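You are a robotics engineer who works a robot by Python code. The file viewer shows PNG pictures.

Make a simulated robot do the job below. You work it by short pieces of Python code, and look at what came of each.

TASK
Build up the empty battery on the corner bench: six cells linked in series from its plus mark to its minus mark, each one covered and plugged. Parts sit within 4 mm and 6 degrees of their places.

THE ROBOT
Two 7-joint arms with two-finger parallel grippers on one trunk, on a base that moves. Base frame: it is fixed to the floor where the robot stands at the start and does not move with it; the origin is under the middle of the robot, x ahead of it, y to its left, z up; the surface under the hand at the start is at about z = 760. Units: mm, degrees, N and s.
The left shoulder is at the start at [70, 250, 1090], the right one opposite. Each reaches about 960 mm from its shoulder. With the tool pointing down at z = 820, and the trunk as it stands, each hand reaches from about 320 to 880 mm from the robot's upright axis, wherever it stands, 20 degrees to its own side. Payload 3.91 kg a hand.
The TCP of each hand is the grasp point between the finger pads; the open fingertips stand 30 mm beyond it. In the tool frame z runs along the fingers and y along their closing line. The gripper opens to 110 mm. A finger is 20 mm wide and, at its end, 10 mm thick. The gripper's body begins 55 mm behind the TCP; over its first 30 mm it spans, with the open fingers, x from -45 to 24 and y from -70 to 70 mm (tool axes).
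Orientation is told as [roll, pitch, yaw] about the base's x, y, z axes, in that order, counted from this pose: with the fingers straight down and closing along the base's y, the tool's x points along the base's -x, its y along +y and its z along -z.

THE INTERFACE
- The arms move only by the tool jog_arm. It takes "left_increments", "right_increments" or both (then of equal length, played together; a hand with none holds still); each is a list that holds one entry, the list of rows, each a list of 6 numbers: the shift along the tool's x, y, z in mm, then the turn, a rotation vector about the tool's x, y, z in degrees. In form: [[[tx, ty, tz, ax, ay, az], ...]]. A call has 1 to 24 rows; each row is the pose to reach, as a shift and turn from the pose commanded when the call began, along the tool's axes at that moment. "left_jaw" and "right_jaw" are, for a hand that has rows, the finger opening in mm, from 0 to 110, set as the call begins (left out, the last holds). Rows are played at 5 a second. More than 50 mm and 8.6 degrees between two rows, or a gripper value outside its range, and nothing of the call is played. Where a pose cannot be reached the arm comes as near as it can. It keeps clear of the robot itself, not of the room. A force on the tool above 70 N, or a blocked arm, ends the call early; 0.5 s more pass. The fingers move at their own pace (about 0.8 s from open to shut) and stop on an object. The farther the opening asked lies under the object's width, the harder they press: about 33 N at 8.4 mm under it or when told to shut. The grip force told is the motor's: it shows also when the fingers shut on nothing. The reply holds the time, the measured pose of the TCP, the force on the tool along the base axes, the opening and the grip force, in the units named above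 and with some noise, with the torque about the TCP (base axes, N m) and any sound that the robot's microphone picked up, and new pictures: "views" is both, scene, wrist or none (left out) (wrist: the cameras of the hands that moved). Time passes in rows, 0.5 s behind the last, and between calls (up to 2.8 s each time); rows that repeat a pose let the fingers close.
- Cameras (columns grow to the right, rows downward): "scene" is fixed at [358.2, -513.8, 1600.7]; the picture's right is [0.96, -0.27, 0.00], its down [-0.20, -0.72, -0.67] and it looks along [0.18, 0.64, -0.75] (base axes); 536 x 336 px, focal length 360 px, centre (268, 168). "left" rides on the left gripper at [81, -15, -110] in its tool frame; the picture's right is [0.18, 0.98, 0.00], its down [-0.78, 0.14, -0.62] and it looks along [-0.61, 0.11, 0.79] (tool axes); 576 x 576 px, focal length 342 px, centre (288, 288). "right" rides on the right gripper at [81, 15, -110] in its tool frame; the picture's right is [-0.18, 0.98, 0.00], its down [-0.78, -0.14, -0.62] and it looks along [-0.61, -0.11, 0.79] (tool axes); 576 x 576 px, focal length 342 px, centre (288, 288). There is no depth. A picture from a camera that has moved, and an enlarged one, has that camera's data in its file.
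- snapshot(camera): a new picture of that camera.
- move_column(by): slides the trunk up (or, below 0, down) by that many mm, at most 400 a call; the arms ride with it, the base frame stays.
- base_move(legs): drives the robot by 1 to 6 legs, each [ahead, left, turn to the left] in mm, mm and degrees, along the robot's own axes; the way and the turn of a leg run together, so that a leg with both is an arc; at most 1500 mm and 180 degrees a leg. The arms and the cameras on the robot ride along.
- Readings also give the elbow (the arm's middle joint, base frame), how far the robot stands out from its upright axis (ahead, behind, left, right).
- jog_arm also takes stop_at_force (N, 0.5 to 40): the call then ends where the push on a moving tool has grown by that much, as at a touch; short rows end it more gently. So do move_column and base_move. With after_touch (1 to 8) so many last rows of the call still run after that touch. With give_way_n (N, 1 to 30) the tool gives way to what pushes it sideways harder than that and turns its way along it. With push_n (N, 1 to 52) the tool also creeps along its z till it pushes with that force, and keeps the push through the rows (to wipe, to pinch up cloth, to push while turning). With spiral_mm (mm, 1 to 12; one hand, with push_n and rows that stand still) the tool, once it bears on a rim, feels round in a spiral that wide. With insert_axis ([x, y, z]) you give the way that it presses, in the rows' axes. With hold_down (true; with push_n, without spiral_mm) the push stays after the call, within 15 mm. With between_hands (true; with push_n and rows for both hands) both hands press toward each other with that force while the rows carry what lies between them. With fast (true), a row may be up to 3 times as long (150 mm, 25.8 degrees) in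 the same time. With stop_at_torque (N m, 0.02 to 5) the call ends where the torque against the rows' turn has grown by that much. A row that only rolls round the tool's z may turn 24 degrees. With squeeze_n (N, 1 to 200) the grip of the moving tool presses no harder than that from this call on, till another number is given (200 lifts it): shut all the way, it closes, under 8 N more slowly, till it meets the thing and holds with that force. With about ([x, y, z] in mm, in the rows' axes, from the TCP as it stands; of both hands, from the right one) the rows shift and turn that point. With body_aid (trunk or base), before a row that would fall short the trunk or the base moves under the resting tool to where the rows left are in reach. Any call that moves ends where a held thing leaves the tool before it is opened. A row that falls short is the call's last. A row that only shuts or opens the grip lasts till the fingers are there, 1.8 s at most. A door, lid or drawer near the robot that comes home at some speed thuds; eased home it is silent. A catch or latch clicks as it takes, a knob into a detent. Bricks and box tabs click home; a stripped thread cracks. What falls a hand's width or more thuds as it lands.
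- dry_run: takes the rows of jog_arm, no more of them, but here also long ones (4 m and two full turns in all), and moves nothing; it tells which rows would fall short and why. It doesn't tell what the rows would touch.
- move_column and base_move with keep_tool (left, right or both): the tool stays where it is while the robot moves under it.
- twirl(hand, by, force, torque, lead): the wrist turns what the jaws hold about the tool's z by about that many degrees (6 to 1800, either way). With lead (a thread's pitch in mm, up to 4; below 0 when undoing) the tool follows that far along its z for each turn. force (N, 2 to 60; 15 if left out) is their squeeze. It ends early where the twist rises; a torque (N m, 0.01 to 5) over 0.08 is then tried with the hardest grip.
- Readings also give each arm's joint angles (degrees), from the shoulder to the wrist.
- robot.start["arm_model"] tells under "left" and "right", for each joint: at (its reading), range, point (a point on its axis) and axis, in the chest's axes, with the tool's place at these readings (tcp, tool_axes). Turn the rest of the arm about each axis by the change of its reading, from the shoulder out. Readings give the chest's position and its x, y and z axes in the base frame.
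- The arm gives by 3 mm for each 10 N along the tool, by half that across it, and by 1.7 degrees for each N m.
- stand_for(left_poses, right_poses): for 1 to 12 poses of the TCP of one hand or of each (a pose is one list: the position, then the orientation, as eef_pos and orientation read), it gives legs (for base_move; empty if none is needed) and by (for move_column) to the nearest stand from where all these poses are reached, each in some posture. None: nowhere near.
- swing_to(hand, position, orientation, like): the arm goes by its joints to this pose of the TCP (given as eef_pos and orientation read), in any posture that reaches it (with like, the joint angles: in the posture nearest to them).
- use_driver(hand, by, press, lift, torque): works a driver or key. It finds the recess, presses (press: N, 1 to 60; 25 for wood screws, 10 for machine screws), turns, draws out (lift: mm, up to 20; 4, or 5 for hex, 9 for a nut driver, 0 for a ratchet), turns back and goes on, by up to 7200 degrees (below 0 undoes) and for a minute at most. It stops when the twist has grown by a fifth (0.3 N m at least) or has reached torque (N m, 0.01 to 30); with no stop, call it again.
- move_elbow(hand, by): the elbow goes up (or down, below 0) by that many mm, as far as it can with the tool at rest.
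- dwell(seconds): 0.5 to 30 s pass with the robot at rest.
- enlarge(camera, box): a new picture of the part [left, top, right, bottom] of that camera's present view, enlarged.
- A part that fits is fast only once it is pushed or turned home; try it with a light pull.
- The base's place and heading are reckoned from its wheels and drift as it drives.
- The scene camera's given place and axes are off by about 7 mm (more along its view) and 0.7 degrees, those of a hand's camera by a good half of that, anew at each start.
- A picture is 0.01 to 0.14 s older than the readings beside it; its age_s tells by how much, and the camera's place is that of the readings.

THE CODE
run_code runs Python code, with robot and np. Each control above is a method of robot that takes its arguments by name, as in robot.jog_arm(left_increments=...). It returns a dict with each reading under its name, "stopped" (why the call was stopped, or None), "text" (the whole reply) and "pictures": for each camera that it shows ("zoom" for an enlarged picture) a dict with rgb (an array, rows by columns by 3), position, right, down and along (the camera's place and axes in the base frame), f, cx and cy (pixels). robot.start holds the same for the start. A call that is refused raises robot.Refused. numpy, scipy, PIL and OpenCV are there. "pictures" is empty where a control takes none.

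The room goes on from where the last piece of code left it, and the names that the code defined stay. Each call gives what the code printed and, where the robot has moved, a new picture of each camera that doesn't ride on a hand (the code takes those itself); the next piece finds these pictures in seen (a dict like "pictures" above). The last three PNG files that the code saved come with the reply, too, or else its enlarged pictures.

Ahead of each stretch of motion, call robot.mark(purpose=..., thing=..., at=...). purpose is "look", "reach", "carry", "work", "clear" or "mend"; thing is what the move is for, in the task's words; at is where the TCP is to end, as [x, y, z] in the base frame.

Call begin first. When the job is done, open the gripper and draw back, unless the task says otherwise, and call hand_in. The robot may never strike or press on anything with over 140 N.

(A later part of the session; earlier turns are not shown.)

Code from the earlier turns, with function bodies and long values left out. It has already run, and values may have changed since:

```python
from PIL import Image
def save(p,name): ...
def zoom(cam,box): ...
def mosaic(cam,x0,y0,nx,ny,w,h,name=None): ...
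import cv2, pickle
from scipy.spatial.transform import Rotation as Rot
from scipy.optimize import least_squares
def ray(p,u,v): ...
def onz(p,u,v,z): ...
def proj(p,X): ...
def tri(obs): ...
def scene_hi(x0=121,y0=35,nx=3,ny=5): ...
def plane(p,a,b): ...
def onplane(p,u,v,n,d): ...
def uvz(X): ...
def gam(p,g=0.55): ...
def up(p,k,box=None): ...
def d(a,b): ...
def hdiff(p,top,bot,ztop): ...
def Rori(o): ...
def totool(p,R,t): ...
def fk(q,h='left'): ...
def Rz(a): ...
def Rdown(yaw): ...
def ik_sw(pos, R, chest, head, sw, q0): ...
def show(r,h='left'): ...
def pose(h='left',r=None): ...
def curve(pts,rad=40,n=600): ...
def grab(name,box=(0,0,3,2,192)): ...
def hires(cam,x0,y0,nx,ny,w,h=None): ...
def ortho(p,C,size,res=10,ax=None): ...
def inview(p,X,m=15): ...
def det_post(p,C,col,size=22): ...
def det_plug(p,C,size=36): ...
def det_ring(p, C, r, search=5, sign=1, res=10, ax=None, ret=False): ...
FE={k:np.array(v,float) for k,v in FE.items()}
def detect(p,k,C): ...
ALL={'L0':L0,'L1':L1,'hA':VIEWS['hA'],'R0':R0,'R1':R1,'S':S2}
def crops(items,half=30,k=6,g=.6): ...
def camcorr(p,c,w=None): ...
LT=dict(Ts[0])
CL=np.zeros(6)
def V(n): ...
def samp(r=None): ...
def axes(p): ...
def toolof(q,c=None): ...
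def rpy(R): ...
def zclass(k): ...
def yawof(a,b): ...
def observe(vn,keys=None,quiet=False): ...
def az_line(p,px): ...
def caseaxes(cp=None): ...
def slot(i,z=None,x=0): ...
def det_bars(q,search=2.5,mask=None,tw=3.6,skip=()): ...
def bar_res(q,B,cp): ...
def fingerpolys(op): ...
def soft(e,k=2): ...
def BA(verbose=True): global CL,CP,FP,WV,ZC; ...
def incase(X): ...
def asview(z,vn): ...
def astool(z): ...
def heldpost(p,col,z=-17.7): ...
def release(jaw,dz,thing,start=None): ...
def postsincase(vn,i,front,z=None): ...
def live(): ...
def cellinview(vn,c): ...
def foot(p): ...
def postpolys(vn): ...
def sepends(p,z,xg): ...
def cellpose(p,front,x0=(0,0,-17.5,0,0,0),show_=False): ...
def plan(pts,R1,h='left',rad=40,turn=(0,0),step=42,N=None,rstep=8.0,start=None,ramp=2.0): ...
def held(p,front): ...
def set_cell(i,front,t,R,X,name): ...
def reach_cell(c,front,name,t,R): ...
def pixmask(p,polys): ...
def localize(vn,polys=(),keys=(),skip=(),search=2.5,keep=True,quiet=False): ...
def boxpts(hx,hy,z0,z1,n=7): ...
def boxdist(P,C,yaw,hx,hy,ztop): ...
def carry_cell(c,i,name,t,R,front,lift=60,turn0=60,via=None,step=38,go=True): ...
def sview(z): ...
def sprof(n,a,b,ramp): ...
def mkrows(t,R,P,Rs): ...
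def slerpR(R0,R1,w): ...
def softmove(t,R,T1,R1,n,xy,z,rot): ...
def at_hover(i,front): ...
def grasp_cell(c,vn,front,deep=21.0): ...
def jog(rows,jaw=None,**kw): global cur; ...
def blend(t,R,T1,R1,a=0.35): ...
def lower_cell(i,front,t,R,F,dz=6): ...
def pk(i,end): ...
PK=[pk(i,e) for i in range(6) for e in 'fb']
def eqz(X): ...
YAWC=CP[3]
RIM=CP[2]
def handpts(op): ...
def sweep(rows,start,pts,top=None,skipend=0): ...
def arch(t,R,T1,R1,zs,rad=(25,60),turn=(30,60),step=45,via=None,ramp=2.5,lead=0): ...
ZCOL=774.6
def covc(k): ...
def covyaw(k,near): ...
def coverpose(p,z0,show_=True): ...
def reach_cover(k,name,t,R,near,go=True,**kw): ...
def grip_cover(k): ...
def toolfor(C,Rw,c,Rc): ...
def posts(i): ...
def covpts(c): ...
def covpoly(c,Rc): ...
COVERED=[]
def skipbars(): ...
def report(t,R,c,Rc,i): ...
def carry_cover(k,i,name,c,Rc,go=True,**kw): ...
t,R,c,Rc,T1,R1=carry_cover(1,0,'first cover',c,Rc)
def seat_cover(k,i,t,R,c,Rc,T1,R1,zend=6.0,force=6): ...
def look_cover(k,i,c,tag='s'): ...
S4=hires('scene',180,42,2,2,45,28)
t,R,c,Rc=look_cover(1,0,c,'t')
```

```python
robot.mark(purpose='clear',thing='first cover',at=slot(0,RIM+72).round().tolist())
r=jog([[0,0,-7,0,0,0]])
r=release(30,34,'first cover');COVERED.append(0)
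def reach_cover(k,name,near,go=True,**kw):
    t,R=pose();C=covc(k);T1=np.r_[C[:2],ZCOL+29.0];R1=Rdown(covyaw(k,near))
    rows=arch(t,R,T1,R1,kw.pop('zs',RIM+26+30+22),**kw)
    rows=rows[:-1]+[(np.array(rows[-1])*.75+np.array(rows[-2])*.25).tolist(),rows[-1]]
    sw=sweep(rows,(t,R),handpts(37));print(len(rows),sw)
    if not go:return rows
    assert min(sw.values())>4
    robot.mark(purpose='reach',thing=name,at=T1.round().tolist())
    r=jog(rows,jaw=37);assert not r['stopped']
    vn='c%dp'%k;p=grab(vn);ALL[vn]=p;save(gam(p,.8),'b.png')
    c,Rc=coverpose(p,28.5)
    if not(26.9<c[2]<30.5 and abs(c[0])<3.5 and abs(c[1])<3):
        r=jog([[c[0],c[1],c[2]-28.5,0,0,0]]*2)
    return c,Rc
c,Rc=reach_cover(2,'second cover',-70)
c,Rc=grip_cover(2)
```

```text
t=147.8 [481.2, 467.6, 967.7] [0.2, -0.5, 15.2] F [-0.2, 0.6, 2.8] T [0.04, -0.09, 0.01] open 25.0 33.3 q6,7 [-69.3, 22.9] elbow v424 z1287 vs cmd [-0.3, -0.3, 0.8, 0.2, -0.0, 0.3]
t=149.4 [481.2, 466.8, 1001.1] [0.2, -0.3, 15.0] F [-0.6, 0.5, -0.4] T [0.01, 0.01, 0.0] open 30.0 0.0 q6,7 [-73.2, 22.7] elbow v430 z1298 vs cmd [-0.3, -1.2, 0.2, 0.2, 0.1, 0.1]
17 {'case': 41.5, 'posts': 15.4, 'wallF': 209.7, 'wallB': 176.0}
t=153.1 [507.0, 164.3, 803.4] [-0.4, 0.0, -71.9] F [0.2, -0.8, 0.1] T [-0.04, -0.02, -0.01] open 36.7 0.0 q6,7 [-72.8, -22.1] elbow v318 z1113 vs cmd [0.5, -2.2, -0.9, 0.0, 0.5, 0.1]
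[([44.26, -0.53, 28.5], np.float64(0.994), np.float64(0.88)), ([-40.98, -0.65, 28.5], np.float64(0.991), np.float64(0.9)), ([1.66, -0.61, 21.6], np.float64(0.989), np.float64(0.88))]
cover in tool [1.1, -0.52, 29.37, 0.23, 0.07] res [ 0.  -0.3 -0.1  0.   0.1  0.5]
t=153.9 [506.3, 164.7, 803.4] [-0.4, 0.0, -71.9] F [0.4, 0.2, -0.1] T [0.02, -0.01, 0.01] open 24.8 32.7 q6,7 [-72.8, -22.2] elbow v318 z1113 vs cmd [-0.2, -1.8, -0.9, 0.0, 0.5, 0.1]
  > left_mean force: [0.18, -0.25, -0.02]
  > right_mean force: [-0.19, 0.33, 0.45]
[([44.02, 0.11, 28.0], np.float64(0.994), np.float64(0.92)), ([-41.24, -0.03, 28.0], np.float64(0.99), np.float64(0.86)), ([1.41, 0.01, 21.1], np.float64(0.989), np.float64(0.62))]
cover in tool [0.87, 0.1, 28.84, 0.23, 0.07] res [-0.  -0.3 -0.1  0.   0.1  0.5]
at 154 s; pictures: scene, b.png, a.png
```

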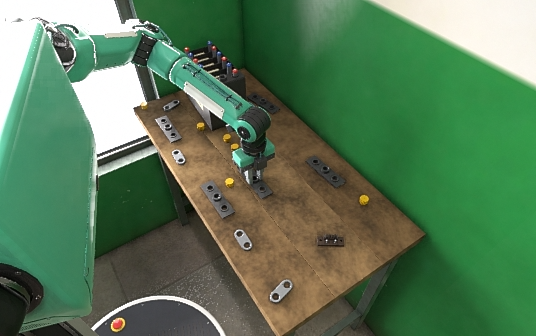

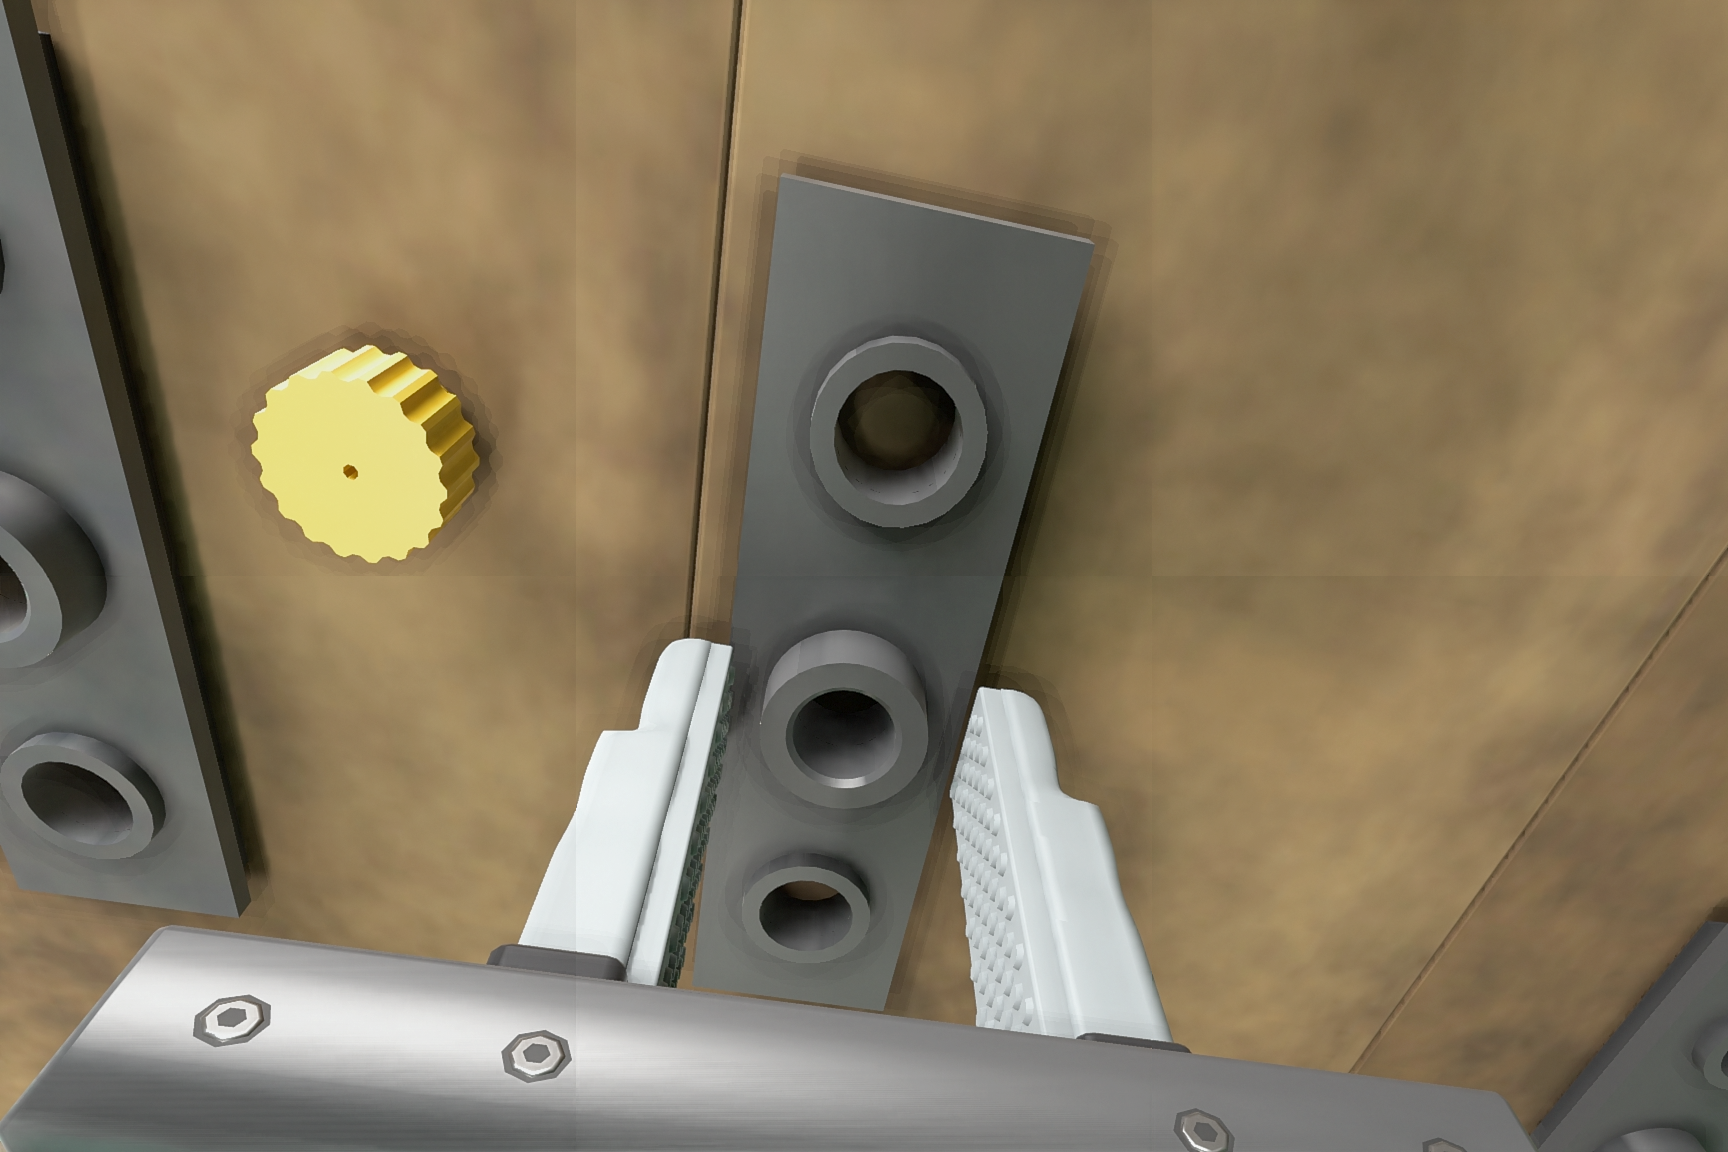

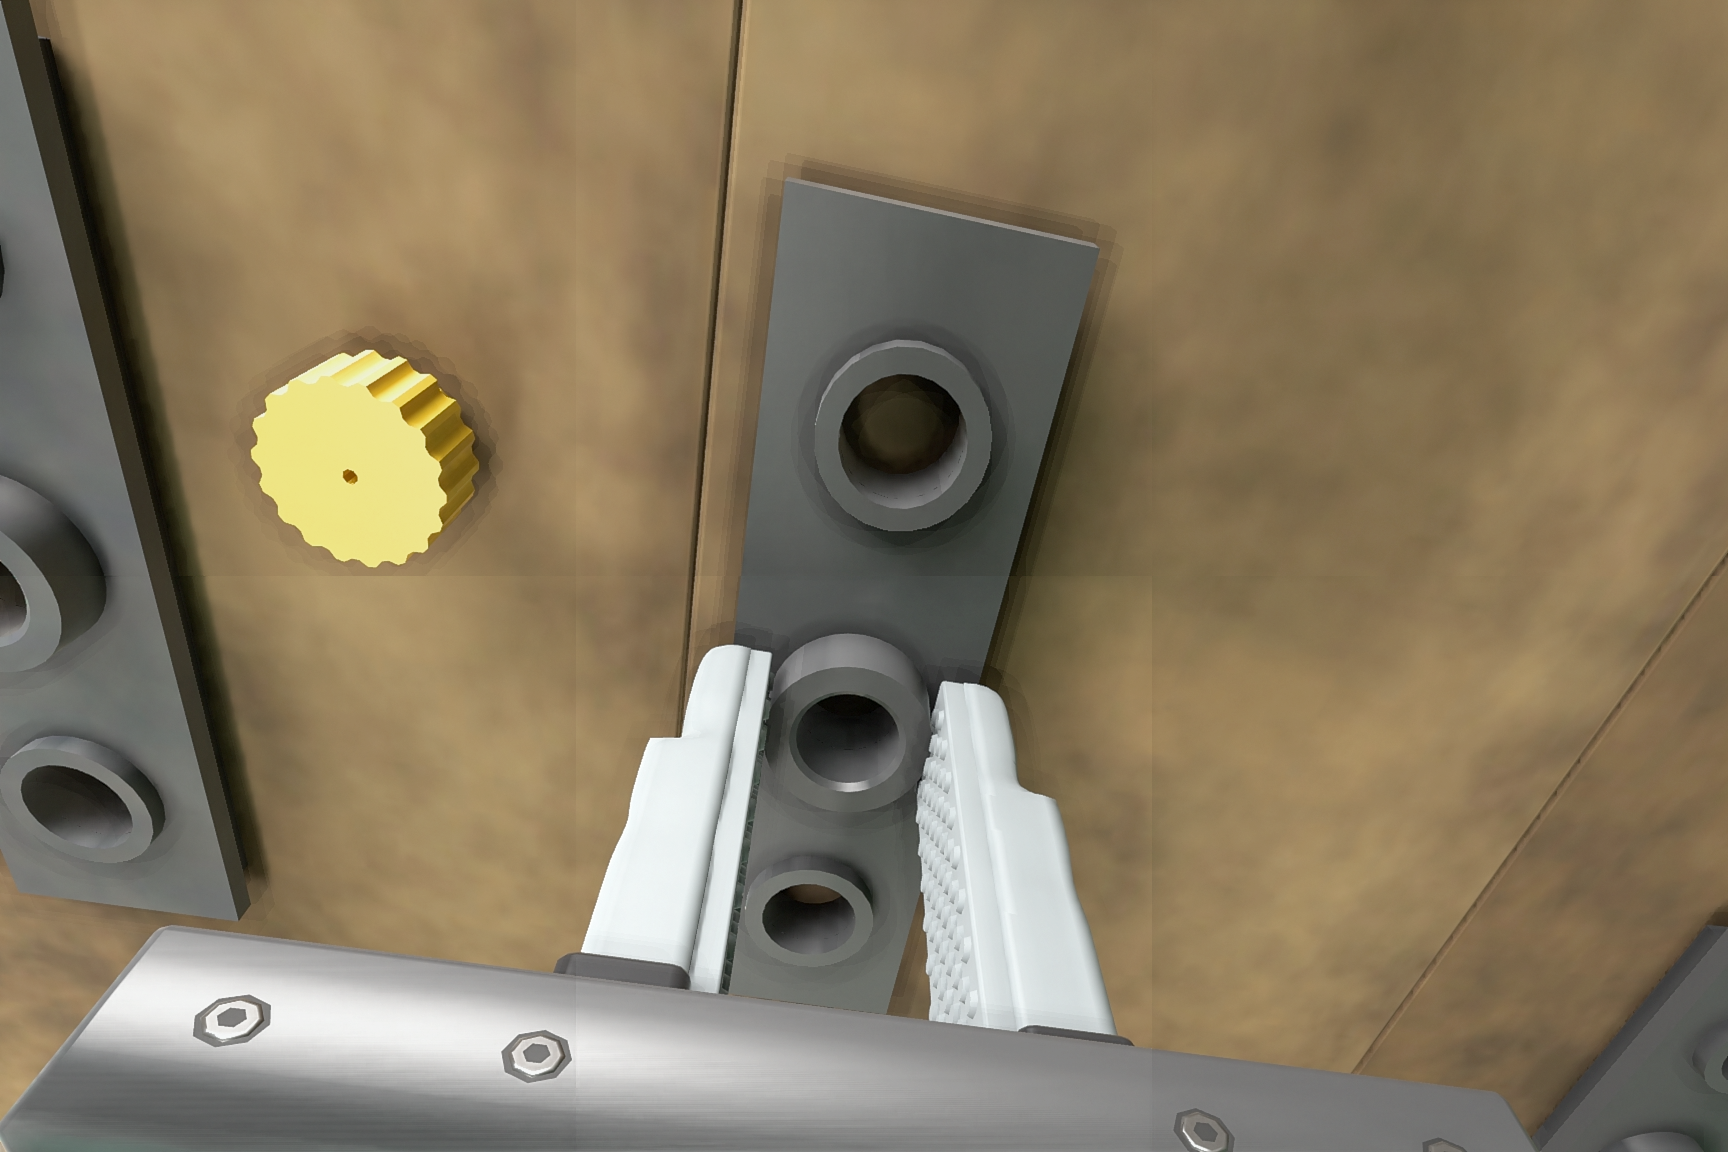

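```python
def do_cover(k,i,name,c,Rc,**kw):
    t,R,c,Rc,T1,R1=carry_cover(k,i,name,c,Rc,**kw)
    e=report(t,R,c,Rc,i);assert np.abs(e[:,:2]).max()<5 and e[:,2].min()>18
    t,R,c,Rc=seat_cover(k,i,t,R,c,Rc,T1,R1,zend=5.5,force=8)
    return t,R,c,Rc
t,R,c,Rc=do_cover(2,1,'second cover',c,Rc,rad=(140,16))
```

```text
17 {'case': 32.2, 'posts': 6.0, 'wallF': 168.0, 'wallB': 157.9}
t=157.5 [470.1, 508.9, 1007.2] [0.1, -0.6, 14.8] F [0.0, -0.2, -0.4] T [0.02, -0.04, -0.02] open 24.8 32.9 q6,7 [-71.4, 15.5] elbow v432 z1312 vs cmd [0.0, -0.2, 0.6, 0.2, 0.2, 0.1]
[([43.8, 0.16, 28.84], np.float64(0.999), np.float64(0.72)), ([-41.98, 0.03, 28.84], np.float64(0.999), np.float64(0.94))]
cover in tool [0.79, 0.1, 28.98, 0.15, 0.07] res [ 0.  -0.  -0.   0.1]
c2h {'bars': (45, 0.14), 'p0f-': 0.08, 'p2f-': 0.06, 'p3f+': 0.04, 'p3b-': 0.05, 'p4f-': 0.02, 'p4b+': 0.06, 'p5b-': 0.1, 'plug1': 0.07, 'plug2': 0.04} vs reading [-0.6 -0.  -0.6] case [-0.79, -57.2, 77.2] rpy [0.1, -0.54, 14.76]
holes vs posts [[-0.88, 2.26, 21.7], [-0.88, 2.15, 22.3]] cover vs slot [-1.31, 2.89, 48.21] rpy [0.1, -0.39, 14.68]
holes vs posts [[-0.88, 2.26, 21.7], [-0.88, 2.15, 22.3]] cover vs slot [-1.31, 2.89, 48.21] rpy [0.1, -0.39, 14.68]
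t=160.5 [472.0, 506.8, 967.1] [-0.3, -0.3, 15.2] F [0.1, 0.5, -0.2] T [-0.01, 0.05, -0.02] open 24.8 32.9 q6,7 [-67.6, 16.1] elbow v430 z1296 vs cmd [0.0, 0.0, 0.0, 0.0, 0.0, 0.0]
  > stopped in row 11 (left hand): the force on the tool changed by as much as was asked; the commanded pose now lies on the row's line, as far along as the tool got
[([43.67, 0.3, 28.98], np.float64(1.006), np.float64(0.53)), ([0.8, 0.12, 22.08], np.float64(0.995), np.float64(0.51))]
cover in tool [0.61, 0.14, 29.26, 0.05, 0.24] res [ 0.  -0.1 -0.   0.2]
c2s {'bars': (38, 0.13), 'p0f-': 0.01, 'p1f+': 0.01, 'p1b-': 0.04, 'p2f-': 0.05, 'p3f+': 0.03, 'p5b-': 0.12, 'plug1': 0.05, 'plug2': 0.11} vs reading [-0.2 -0.1  0.8] case [0.87, -59.9, 38.44] rpy [-0.29, -0.3, 15.25]
holes vs posts [[0.84, -0.86, -17.23], [0.85, -0.48, -16.86]] cover vs slot [0.41, 0.03, 9.17] rpy [-0.29, -0.24, 15.01]
at 160 s; pictures: scene, a.png
```

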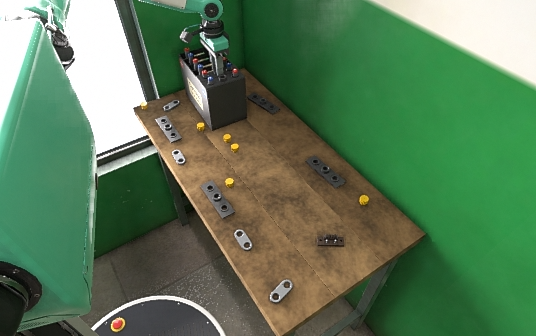

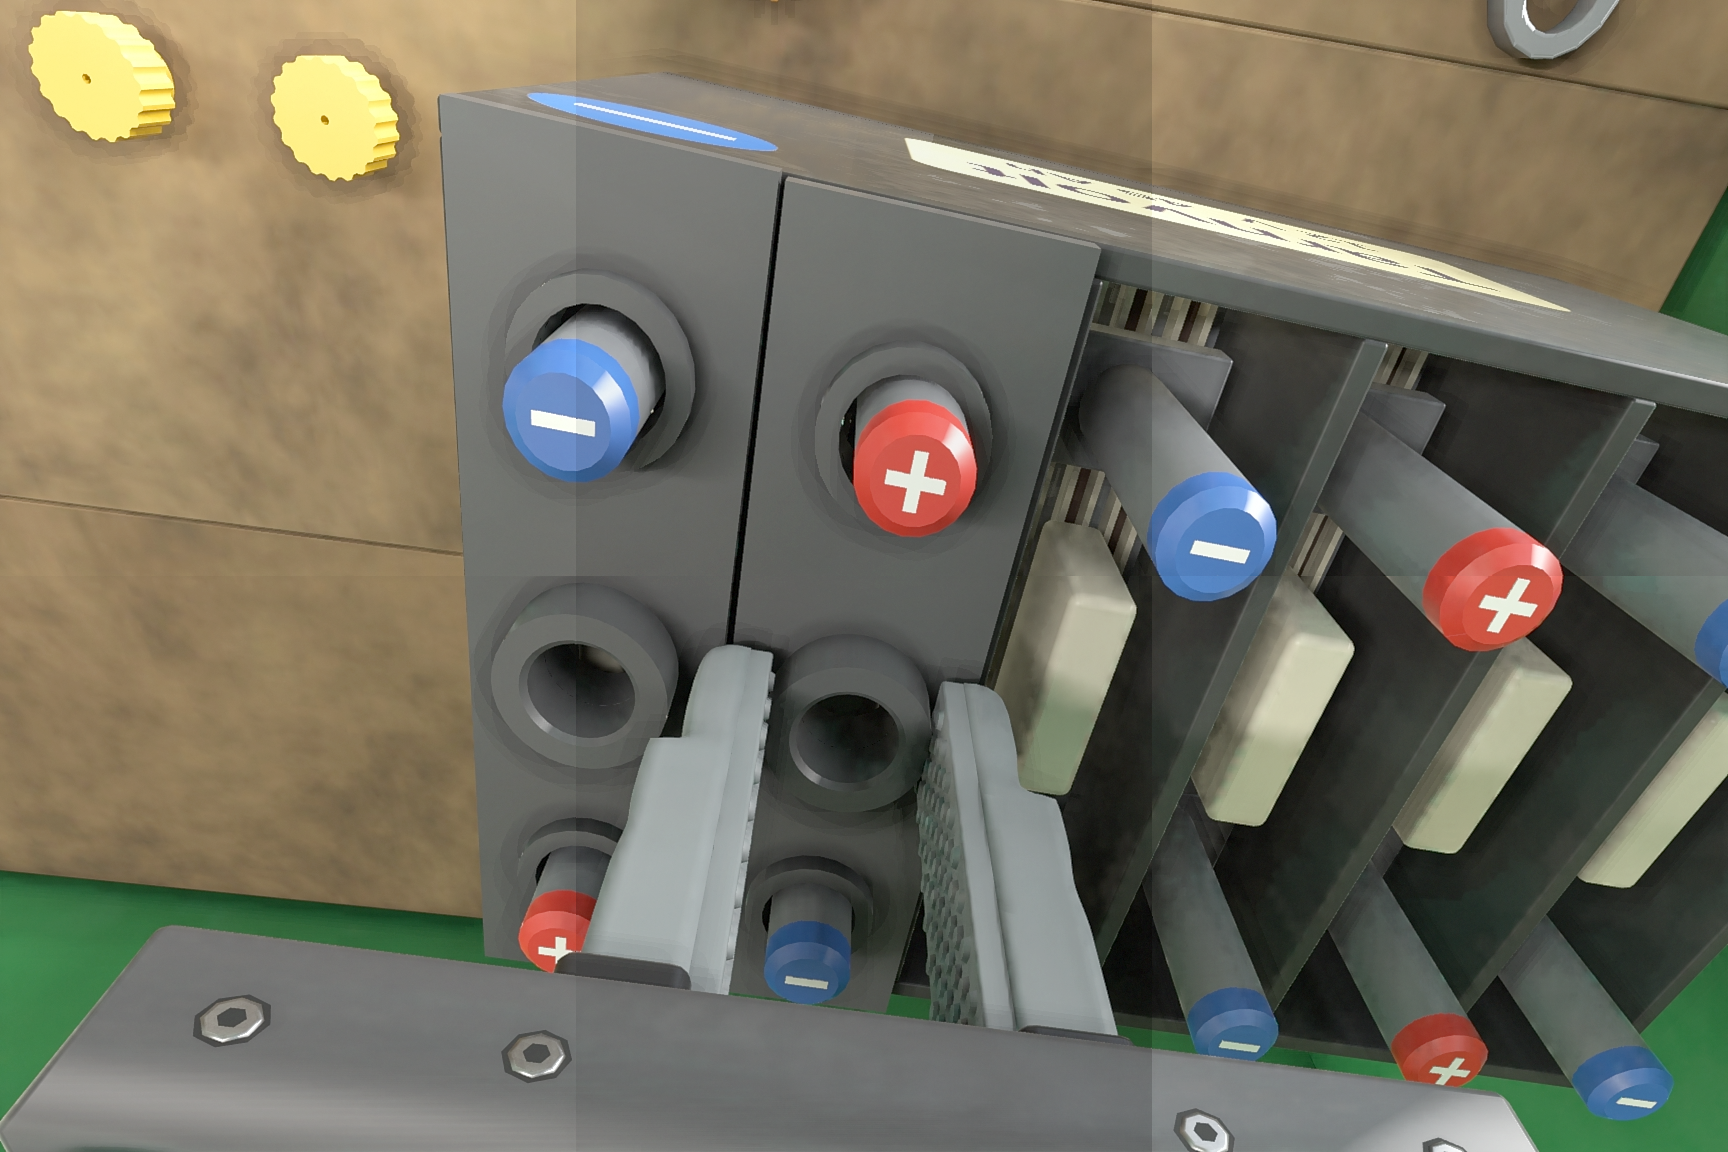

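```python
r=release(29.5,34,'second cover');COVERED.append(1)
c,Rc=reach_cover(6,'third cover',-70,rad=(25,130))
c,Rc=grip_cover(6)
t,R,c,Rc=do_cover(6,2,'third cover',c,Rc,rad=(140,16))
```

```text
t=162.0 [471.6, 506.4, 1001.6] [-0.3, -0.3, 15.2] F [0.5, -0.5, 0.1] T [0.0, 0.01, 0.04] open 28.9 0.1 q6,7 [-71.3, 16.0] elbow v432 z1306 vs cmd [-0.4, -0.4, 0.5, 0.0, 0.0, 0.0]
17 {'case': 42.0, 'posts': 15.7, 'wallF': 168.0, 'wallB': 39.5}
t=166.6 [723.6, 146.9, 802.0] [-0.1, 0.1, -67.9] F [-0.4, 0.7, -0.6] T [-0.02, 0.02, 0.04] open 37.1 0.1 q6,7 [-77.0, -40.4] elbow v161 z1085 vs cmd [-2.9, -0.3, -1.1, 0.1, 0.1, -0.0]
[([42.24, 1.62, 28.5], np.float64(1.009), np.float64(0.88)), ([-44.43, 1.77, 28.5], np.float64(1.008), np.float64(0.99)), ([-1.12, 1.7, 21.6], np.float64(1.006), np.float64(0.9))]
cover in tool [-0.59, 1.61, 27.69, -0.17, -0.08] res [-0.1  0.3 -0.1 -0.   0.  -0.4]
t=167.4 [723.9, 146.6, 802.3] [-0.1, 0.2, -67.9] F [-0.7, 0.8, -0.1] T [-0.01, 0.03, 0.02] open 25.1 32.8 q6,7 [-77.0, -40.4] elbow v161 z1085 vs cmd [-2.6, -0.6, -0.8, 0.1, 0.2, -0.0]
  > left_mean force: [-0.24, -0.06, 0.06]
  > right_mean force: [0.21, -0.13, -0.12]
[([42.64, 0.09, 28.0], np.float64(1.004), np.float64(0.88)), ([-43.64, 0.21, 28.0], np.float64(1.003), np.float64(0.96)), ([-0.49, 0.16, 21.1], np.float64(1.001), np.float64(0.67))]
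cover in tool [-0.32, 0.13, 27.73, -0.11, -0.07] res [-0.   0.1  0.  -0.  -0.  -0.1]
19 {'case': 32.4, 'posts': 6.1, 'wallF': 128.8, 'wallB': 40.5}
t=172.1 [463.3, 545.8, 1006.0] [0.1, 0.1, 14.9] F [-0.3, 0.1, -0.4] T [0.01, 0.03, 0.01] open 25.1 32.5 q6,7 [-71.3, 9.3] elbow v432 z1315 vs cmd [0.3, -0.3, 1.8, 0.2, 0.2, -0.0]
[([42.66, 0.05, 27.73], np.float64(1.002), np.float64(0.92)), ([-43.46, 0.17, 27.73], np.float64(1.002), np.float64(1.0)), ([-0.38, 0.14, 20.83], np.float64(1.0), np.float64(0.58))]
cover in tool [-0.33, 0.11, 27.63, -0.06, -0.08] res [ 0.1  0.   0.1 -0.  -0.2 -0.1]
c6h {'bars': (40, 0.14), 'p0f-': 0.04, 'p0b+': 0.03, 'p1f+': 0.02, 'p3f+': 0.11, 'p4f-': 0.04, 'p4b+': 0.03, 'p5f+': 0.06, 'p5b-': 0.04} vs reading [-0.6  0.2 -0.9] case [2.1, -19.59, 75.67] rpy [0.12, 0.19, 14.79]
holes vs posts [[1.52, 0.54, 21.89], [1.54, 0.46, 21.73]] cover vs slot [2.34, 0.56, 48.03] rpy [0.12, 0.12, 14.88]
holes vs posts [[1.52, 0.54, 21.89], [1.54, 0.46, 21.73]] cover vs slot [2.34, 0.56, 48.03] rpy [0.12, 0.12, 14.88]
t=174.9 [459.8, 544.0, 969.1] [0.1, 0.0, 14.8] F [-0.6, -0.7, 0.0] T [-0.02, -0.1, 0.05] open 25.1 32.4 q6,7 [-67.2, 9.4] elbow v429 z1303 vs cmd [0.0, 0.0, 0.0, 0.0, 0.0, 0.0]
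  > stopped in row 11 (left hand): the force on the tool changed by as much as was asked; the commanded pose now lies on the row's line, as far along as the tool got
[([-44.51, 0.17, 27.63], np.float64(0.985), np.float64(0.57)), ([-0.08, 0.16, 20.73], np.float64(1.015), np.float64(0.64))]
cover in tool [0.1, 0.11, 26.98, -1.37, 0.12] res [ 0.1 -0.6 -0.1  0.4]
c6s {'bars': (35, 0.11), 'p0f-': 0.02, 'p0b+': 0.04, 'p1f+': 0.03, 'p2f-': 0.05, 'p3f+': 0.06, 'p4f-': 0.04, 'p4b+': 0.05} vs reading [1.7 1.  0.3] case [0.77, -20.29, 39.99] rpy [0.15, 0.11, 14.77]
holes vs posts [[-0.2, 0.01, -14.17], [-0.2, -0.4, -12.25]] cover vs slot [0.61, -0.13, 13.01] rpy [0.15, -1.26, 14.65]
at 175 s; pictures: scene, b.png, a.png
```

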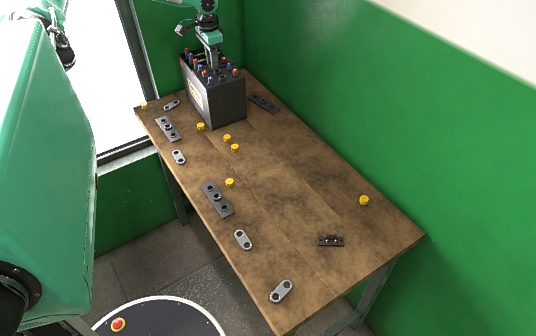

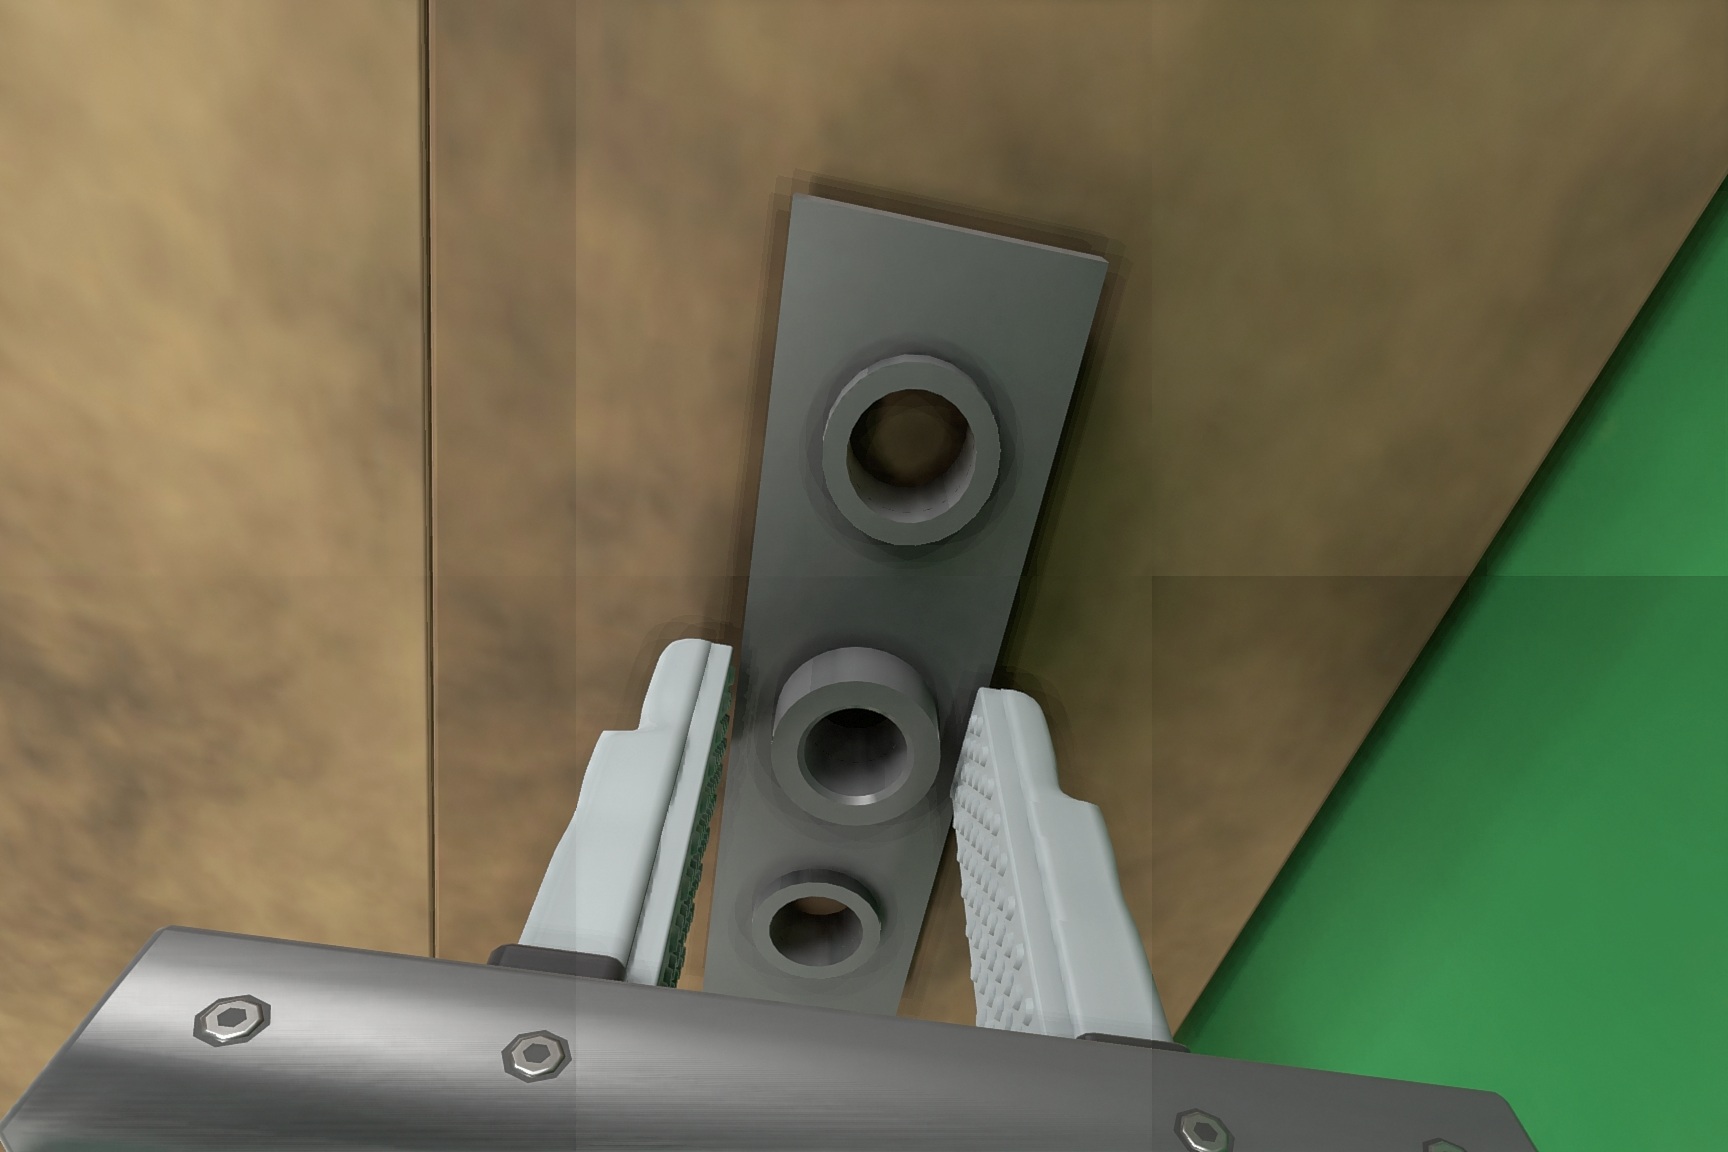

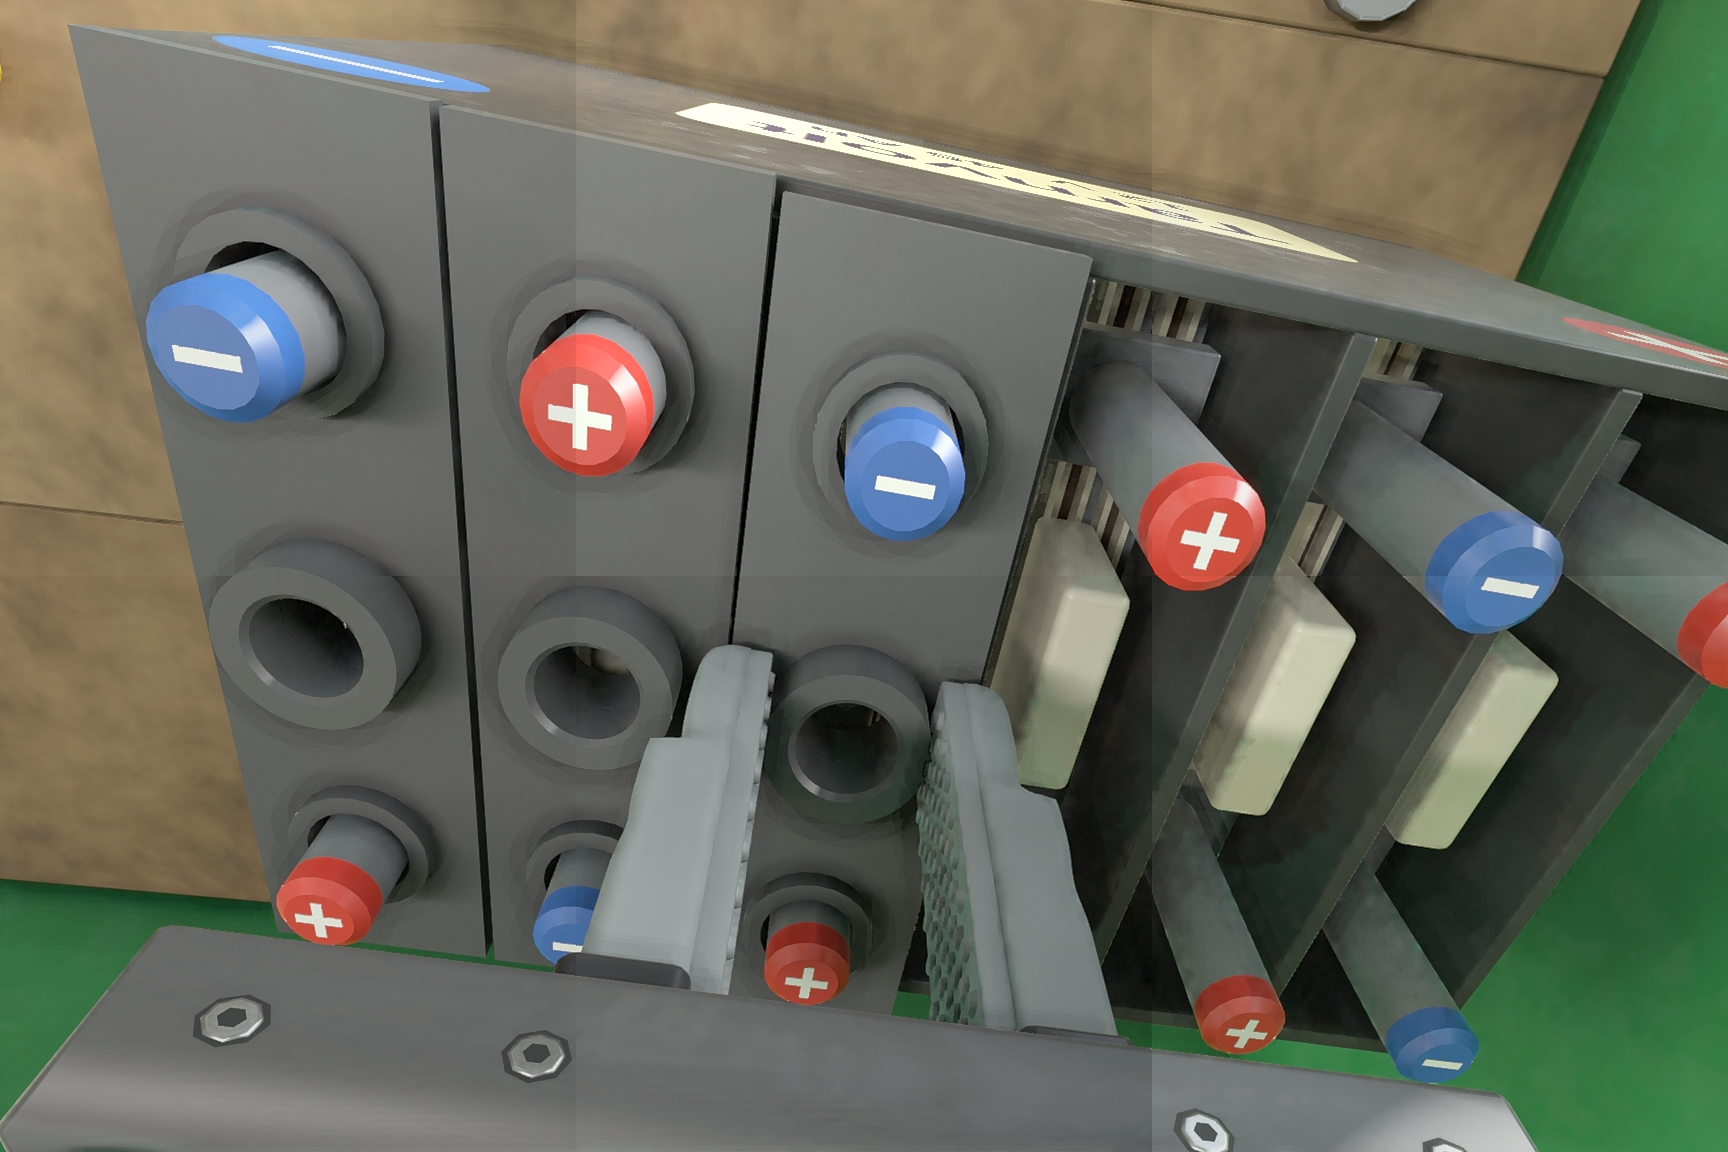

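```python
rows=[[0.6,0.1,0,0,0,0],[1.2,0.15,0,0,0,0],[1.2,0.15,0.5,0,0,0],[1.1,0.15,2.5,0,0,0],[1.0,0.15,4.5,0,0,0],[1.0,0.15,6.5,0,0,0],[1.0,0.15,8,0,0,0]]
r=jog(rows,stop_at_force=12)
t,R,c,Rc=look_cover(6,2,np.array([0,0,27.6]),'t')
S4=hires('scene',180,35,2,2,45,28);save(gam(S4,.6),'b.png')
```

```text
t=176.8 [459.7, 544.1, 969.1] [0.1, 0.0, 14.8] F [1.1, 0.2, 3.1] T [0.01, -0.08, 0.0] open 25.1 32.5 q6,7 [-67.1, 9.4] elbow v429 z1303 vs cmd [0.0, 0.0, 0.0, 0.0, 0.0, 0.0]
  > stopped in row 7 (left hand): the force on the tool changed by as much as was asked; the commanded pose now lies on the row's line, as far along as the tool got
[([43.28, -0.12, 27.6], np.float64(0.977), np.float64(0.48)), ([-44.73, 0.24, 27.6], np.float64(1.008), np.float64(0.61)), ([-0.07, 0.16, 20.7], np.float64(1.015), np.float64(0.64))]
cover in tool [0.2, 0.02, 26.76, -1.57, -0.11] res [ 0.3  0.1  0.5 -0.6 -0.7  0.3]
c6t {'bars': (34, 0.11), 'p0f-': 0.01, 'p0b+': 0.02, 'p1f+': 0.05, 'p2f-': 0.04, 'p3f+': 0.06, 'p4f-': 0.05, 'p4b+': 0.04} vs reading [1.5 0.7 0.3] case [0.44, -20.37, 39.96] rpy [0.15, 0.09, 14.76]
holes vs posts [[-0.61, -0.32, -14.15], [-0.62, -0.4, -11.9]] cover vs slot [0.2, -0.3, 13.2] rpy [0.15, -1.48, 14.87]
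at 177 s; pictures: scene, a.png, b.png
```

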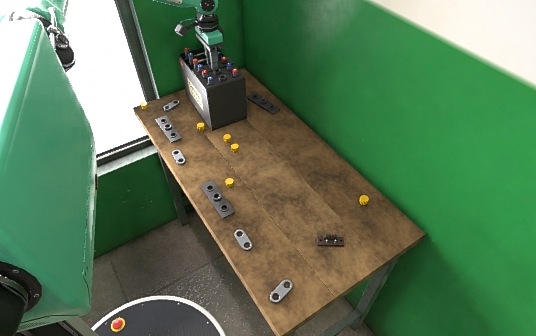

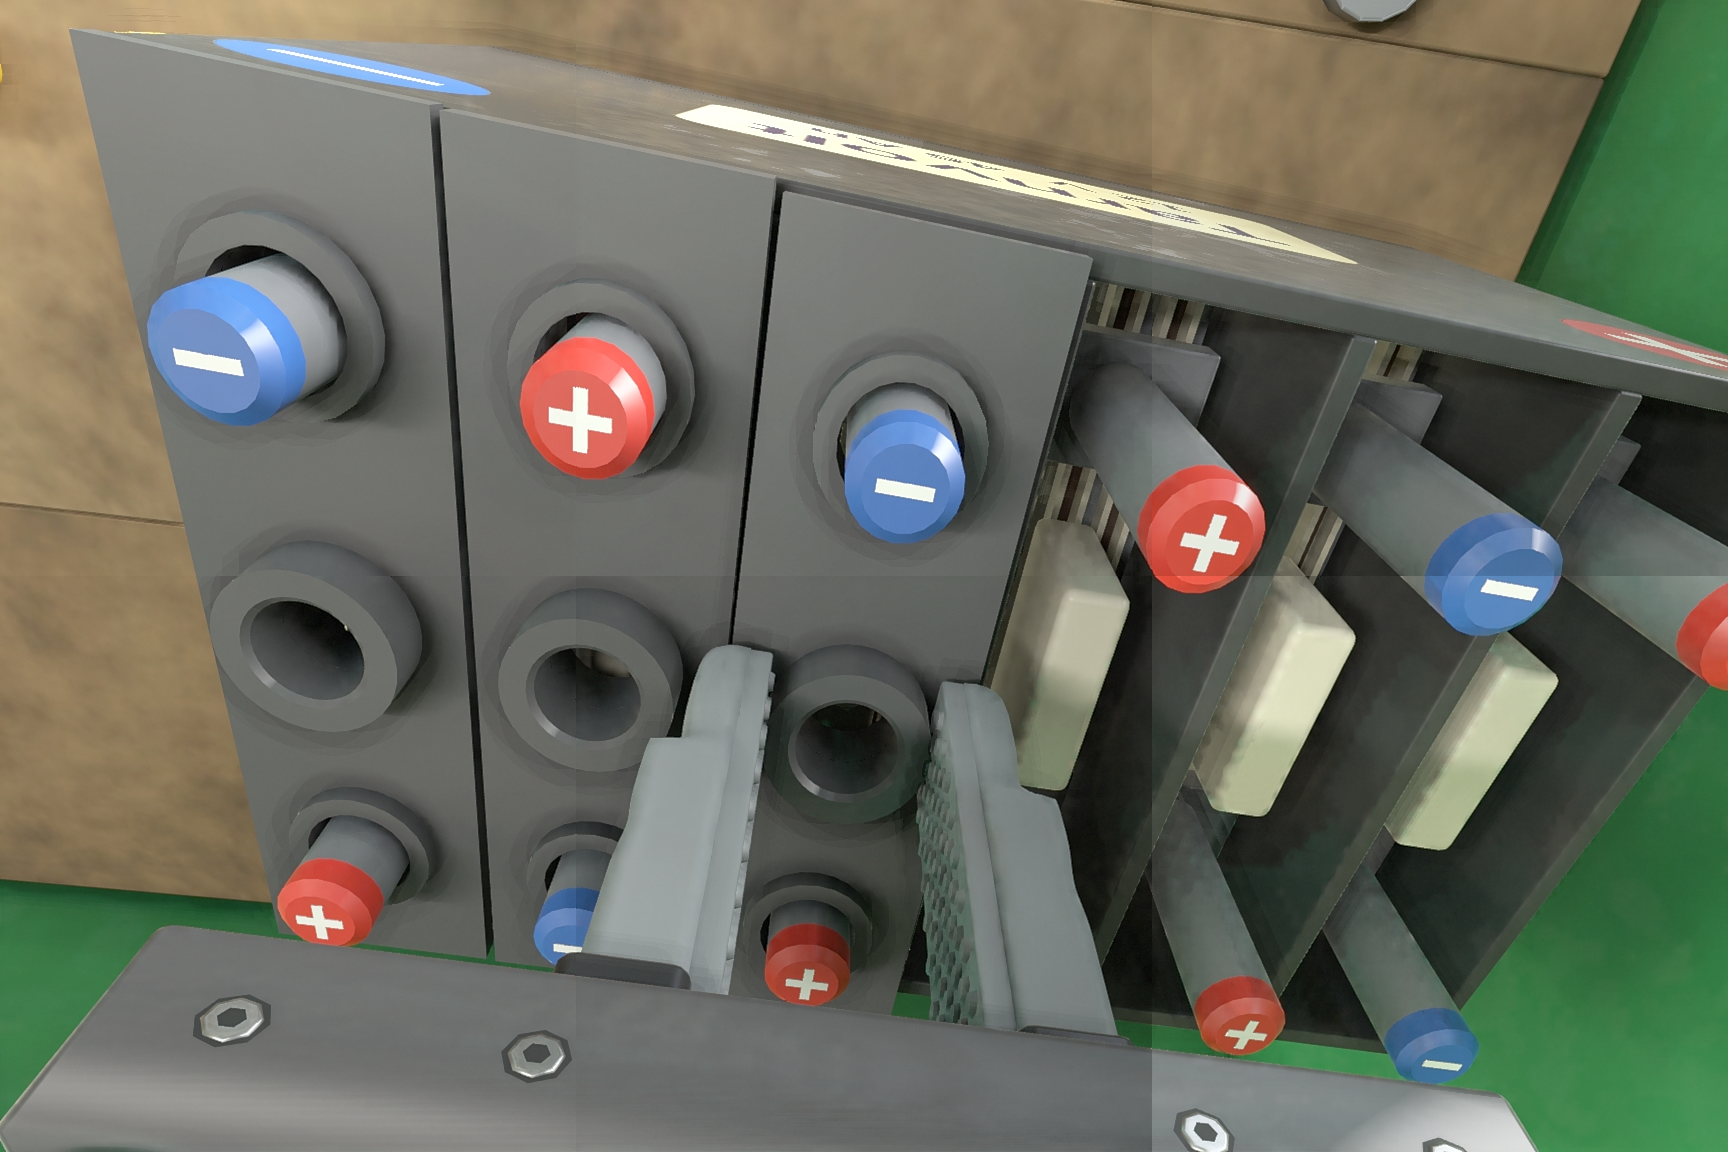

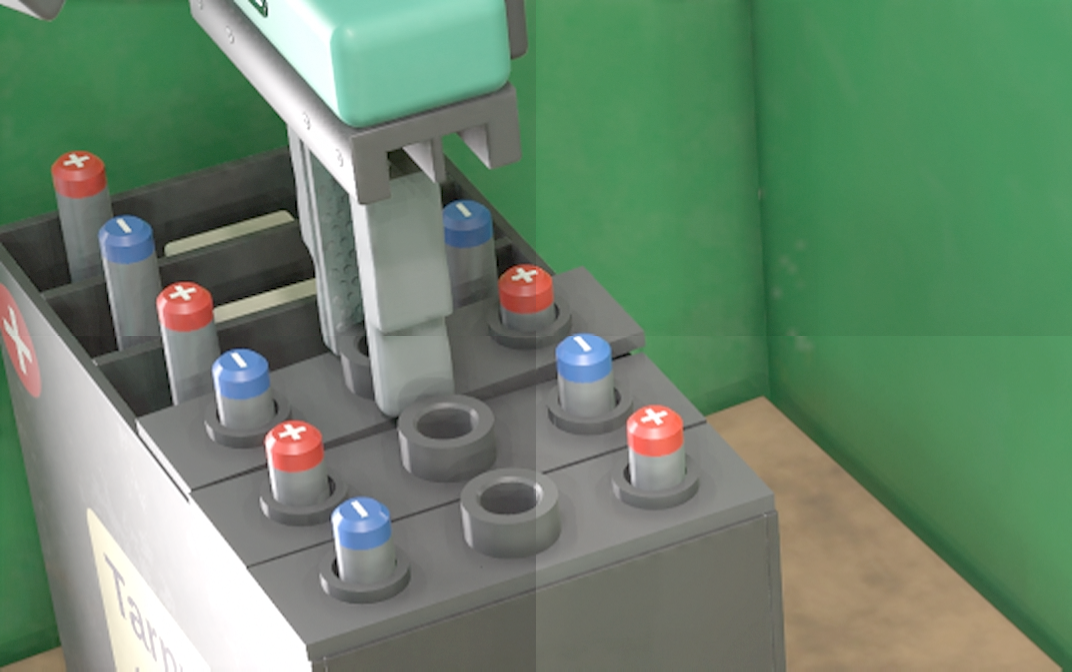

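```python
q=V('c6t');qs=sview(S4);qh=astool(ALL['c6h'])
Image.fromarray(crops([(ALL['c6h'],786,187),(ALL['c6h'],1099,254),(ALL['c6t'],783,193),(ALL['c6t'],1091,259),(S4,643,329),(S4,583,267),(S4,635,351),(S4,190,488)],half=25,k=7,g=.7)).save('a.png')
def P_(x,m_): return incase_inv(x[:3])+Rz(YAWC)@Rot.from_euler('xyz',x[3:],degrees=True).apply(m_)
def incase_inv(v): O,A=caseaxes();return O+A@v
# model in case-like axes: x to the rear, z up, origin on the collar plane
obs=[(q,(-68.7,-19.3,-3.7),(783,193),1.5),(q,(-68.7,19.3,-3.7),(1091,259),1.5),(qs,(68.7,-19.3,-3.7),(643,329),2),(qs,(68.7,19.3,-3.7),(583,267),2),(qs,(-68.7,-19.3,-3.7),(190,488),2)]
qt=astool(ALL['c6t'])
obs+=[(q,(0,0,6.9),tuple(proj(qt,[-0.07,0.16,20.7])),1),(q,(43,0,0),tuple(proj(qt,[-44.73,0.24,27.6])),2),(q,(-43,0,0),tuple(proj(qt,[43.28,-0.12,27.6])),2)]
s=least_squares(lambda x:np.concatenate([(proj(o[0],P_(x,o[1]))-o[2])/o[3] for o in obs]+[[x[3]/.3]]),[0,-20,12,0,0,0]);print(np.round(s.x-[0,-19.98,0,0,0,0],2).tolist(),np.round(s.fun,1))
for m_ in [(64,0,-15.5),(-64,0,-15.5),(-66,0,-8.7),(43,0,0),(43,0,-15.5),(-43,0,0),(-43,0,-15.5)]: print(m_,incase(P_(s.x,m_)))
xs=s.x
```

```text
[0.6, -0.28, 12.43, -0.06, -2.3, 0.01] [ 0.4  0.8 -0.2 -0.1 -0.6  0.4 -0.7 -0.6 -0.1 -0.8 -0.5 -0.7 -0.   0.3 -0.2  0.1 -0.2]
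(64, 0, -15.5) [ 65.2 -20.3  -0.5]
(-64, 0, -15.5) [-62.7 -20.3  -5.6]
(-66, 0, -8.7) [-65.  -20.3   1.1]
(43, 0, 0) [ 43.6 -20.2  14.2]
(43, 0, -15.5) [ 44.2 -20.3  -1.3]
(-43, 0, 0) [-42.4 -20.3  10.7]
(-43, 0, -15.5) [-41.7 -20.3  -4.8]
at 177 s; pictures: a.png
```

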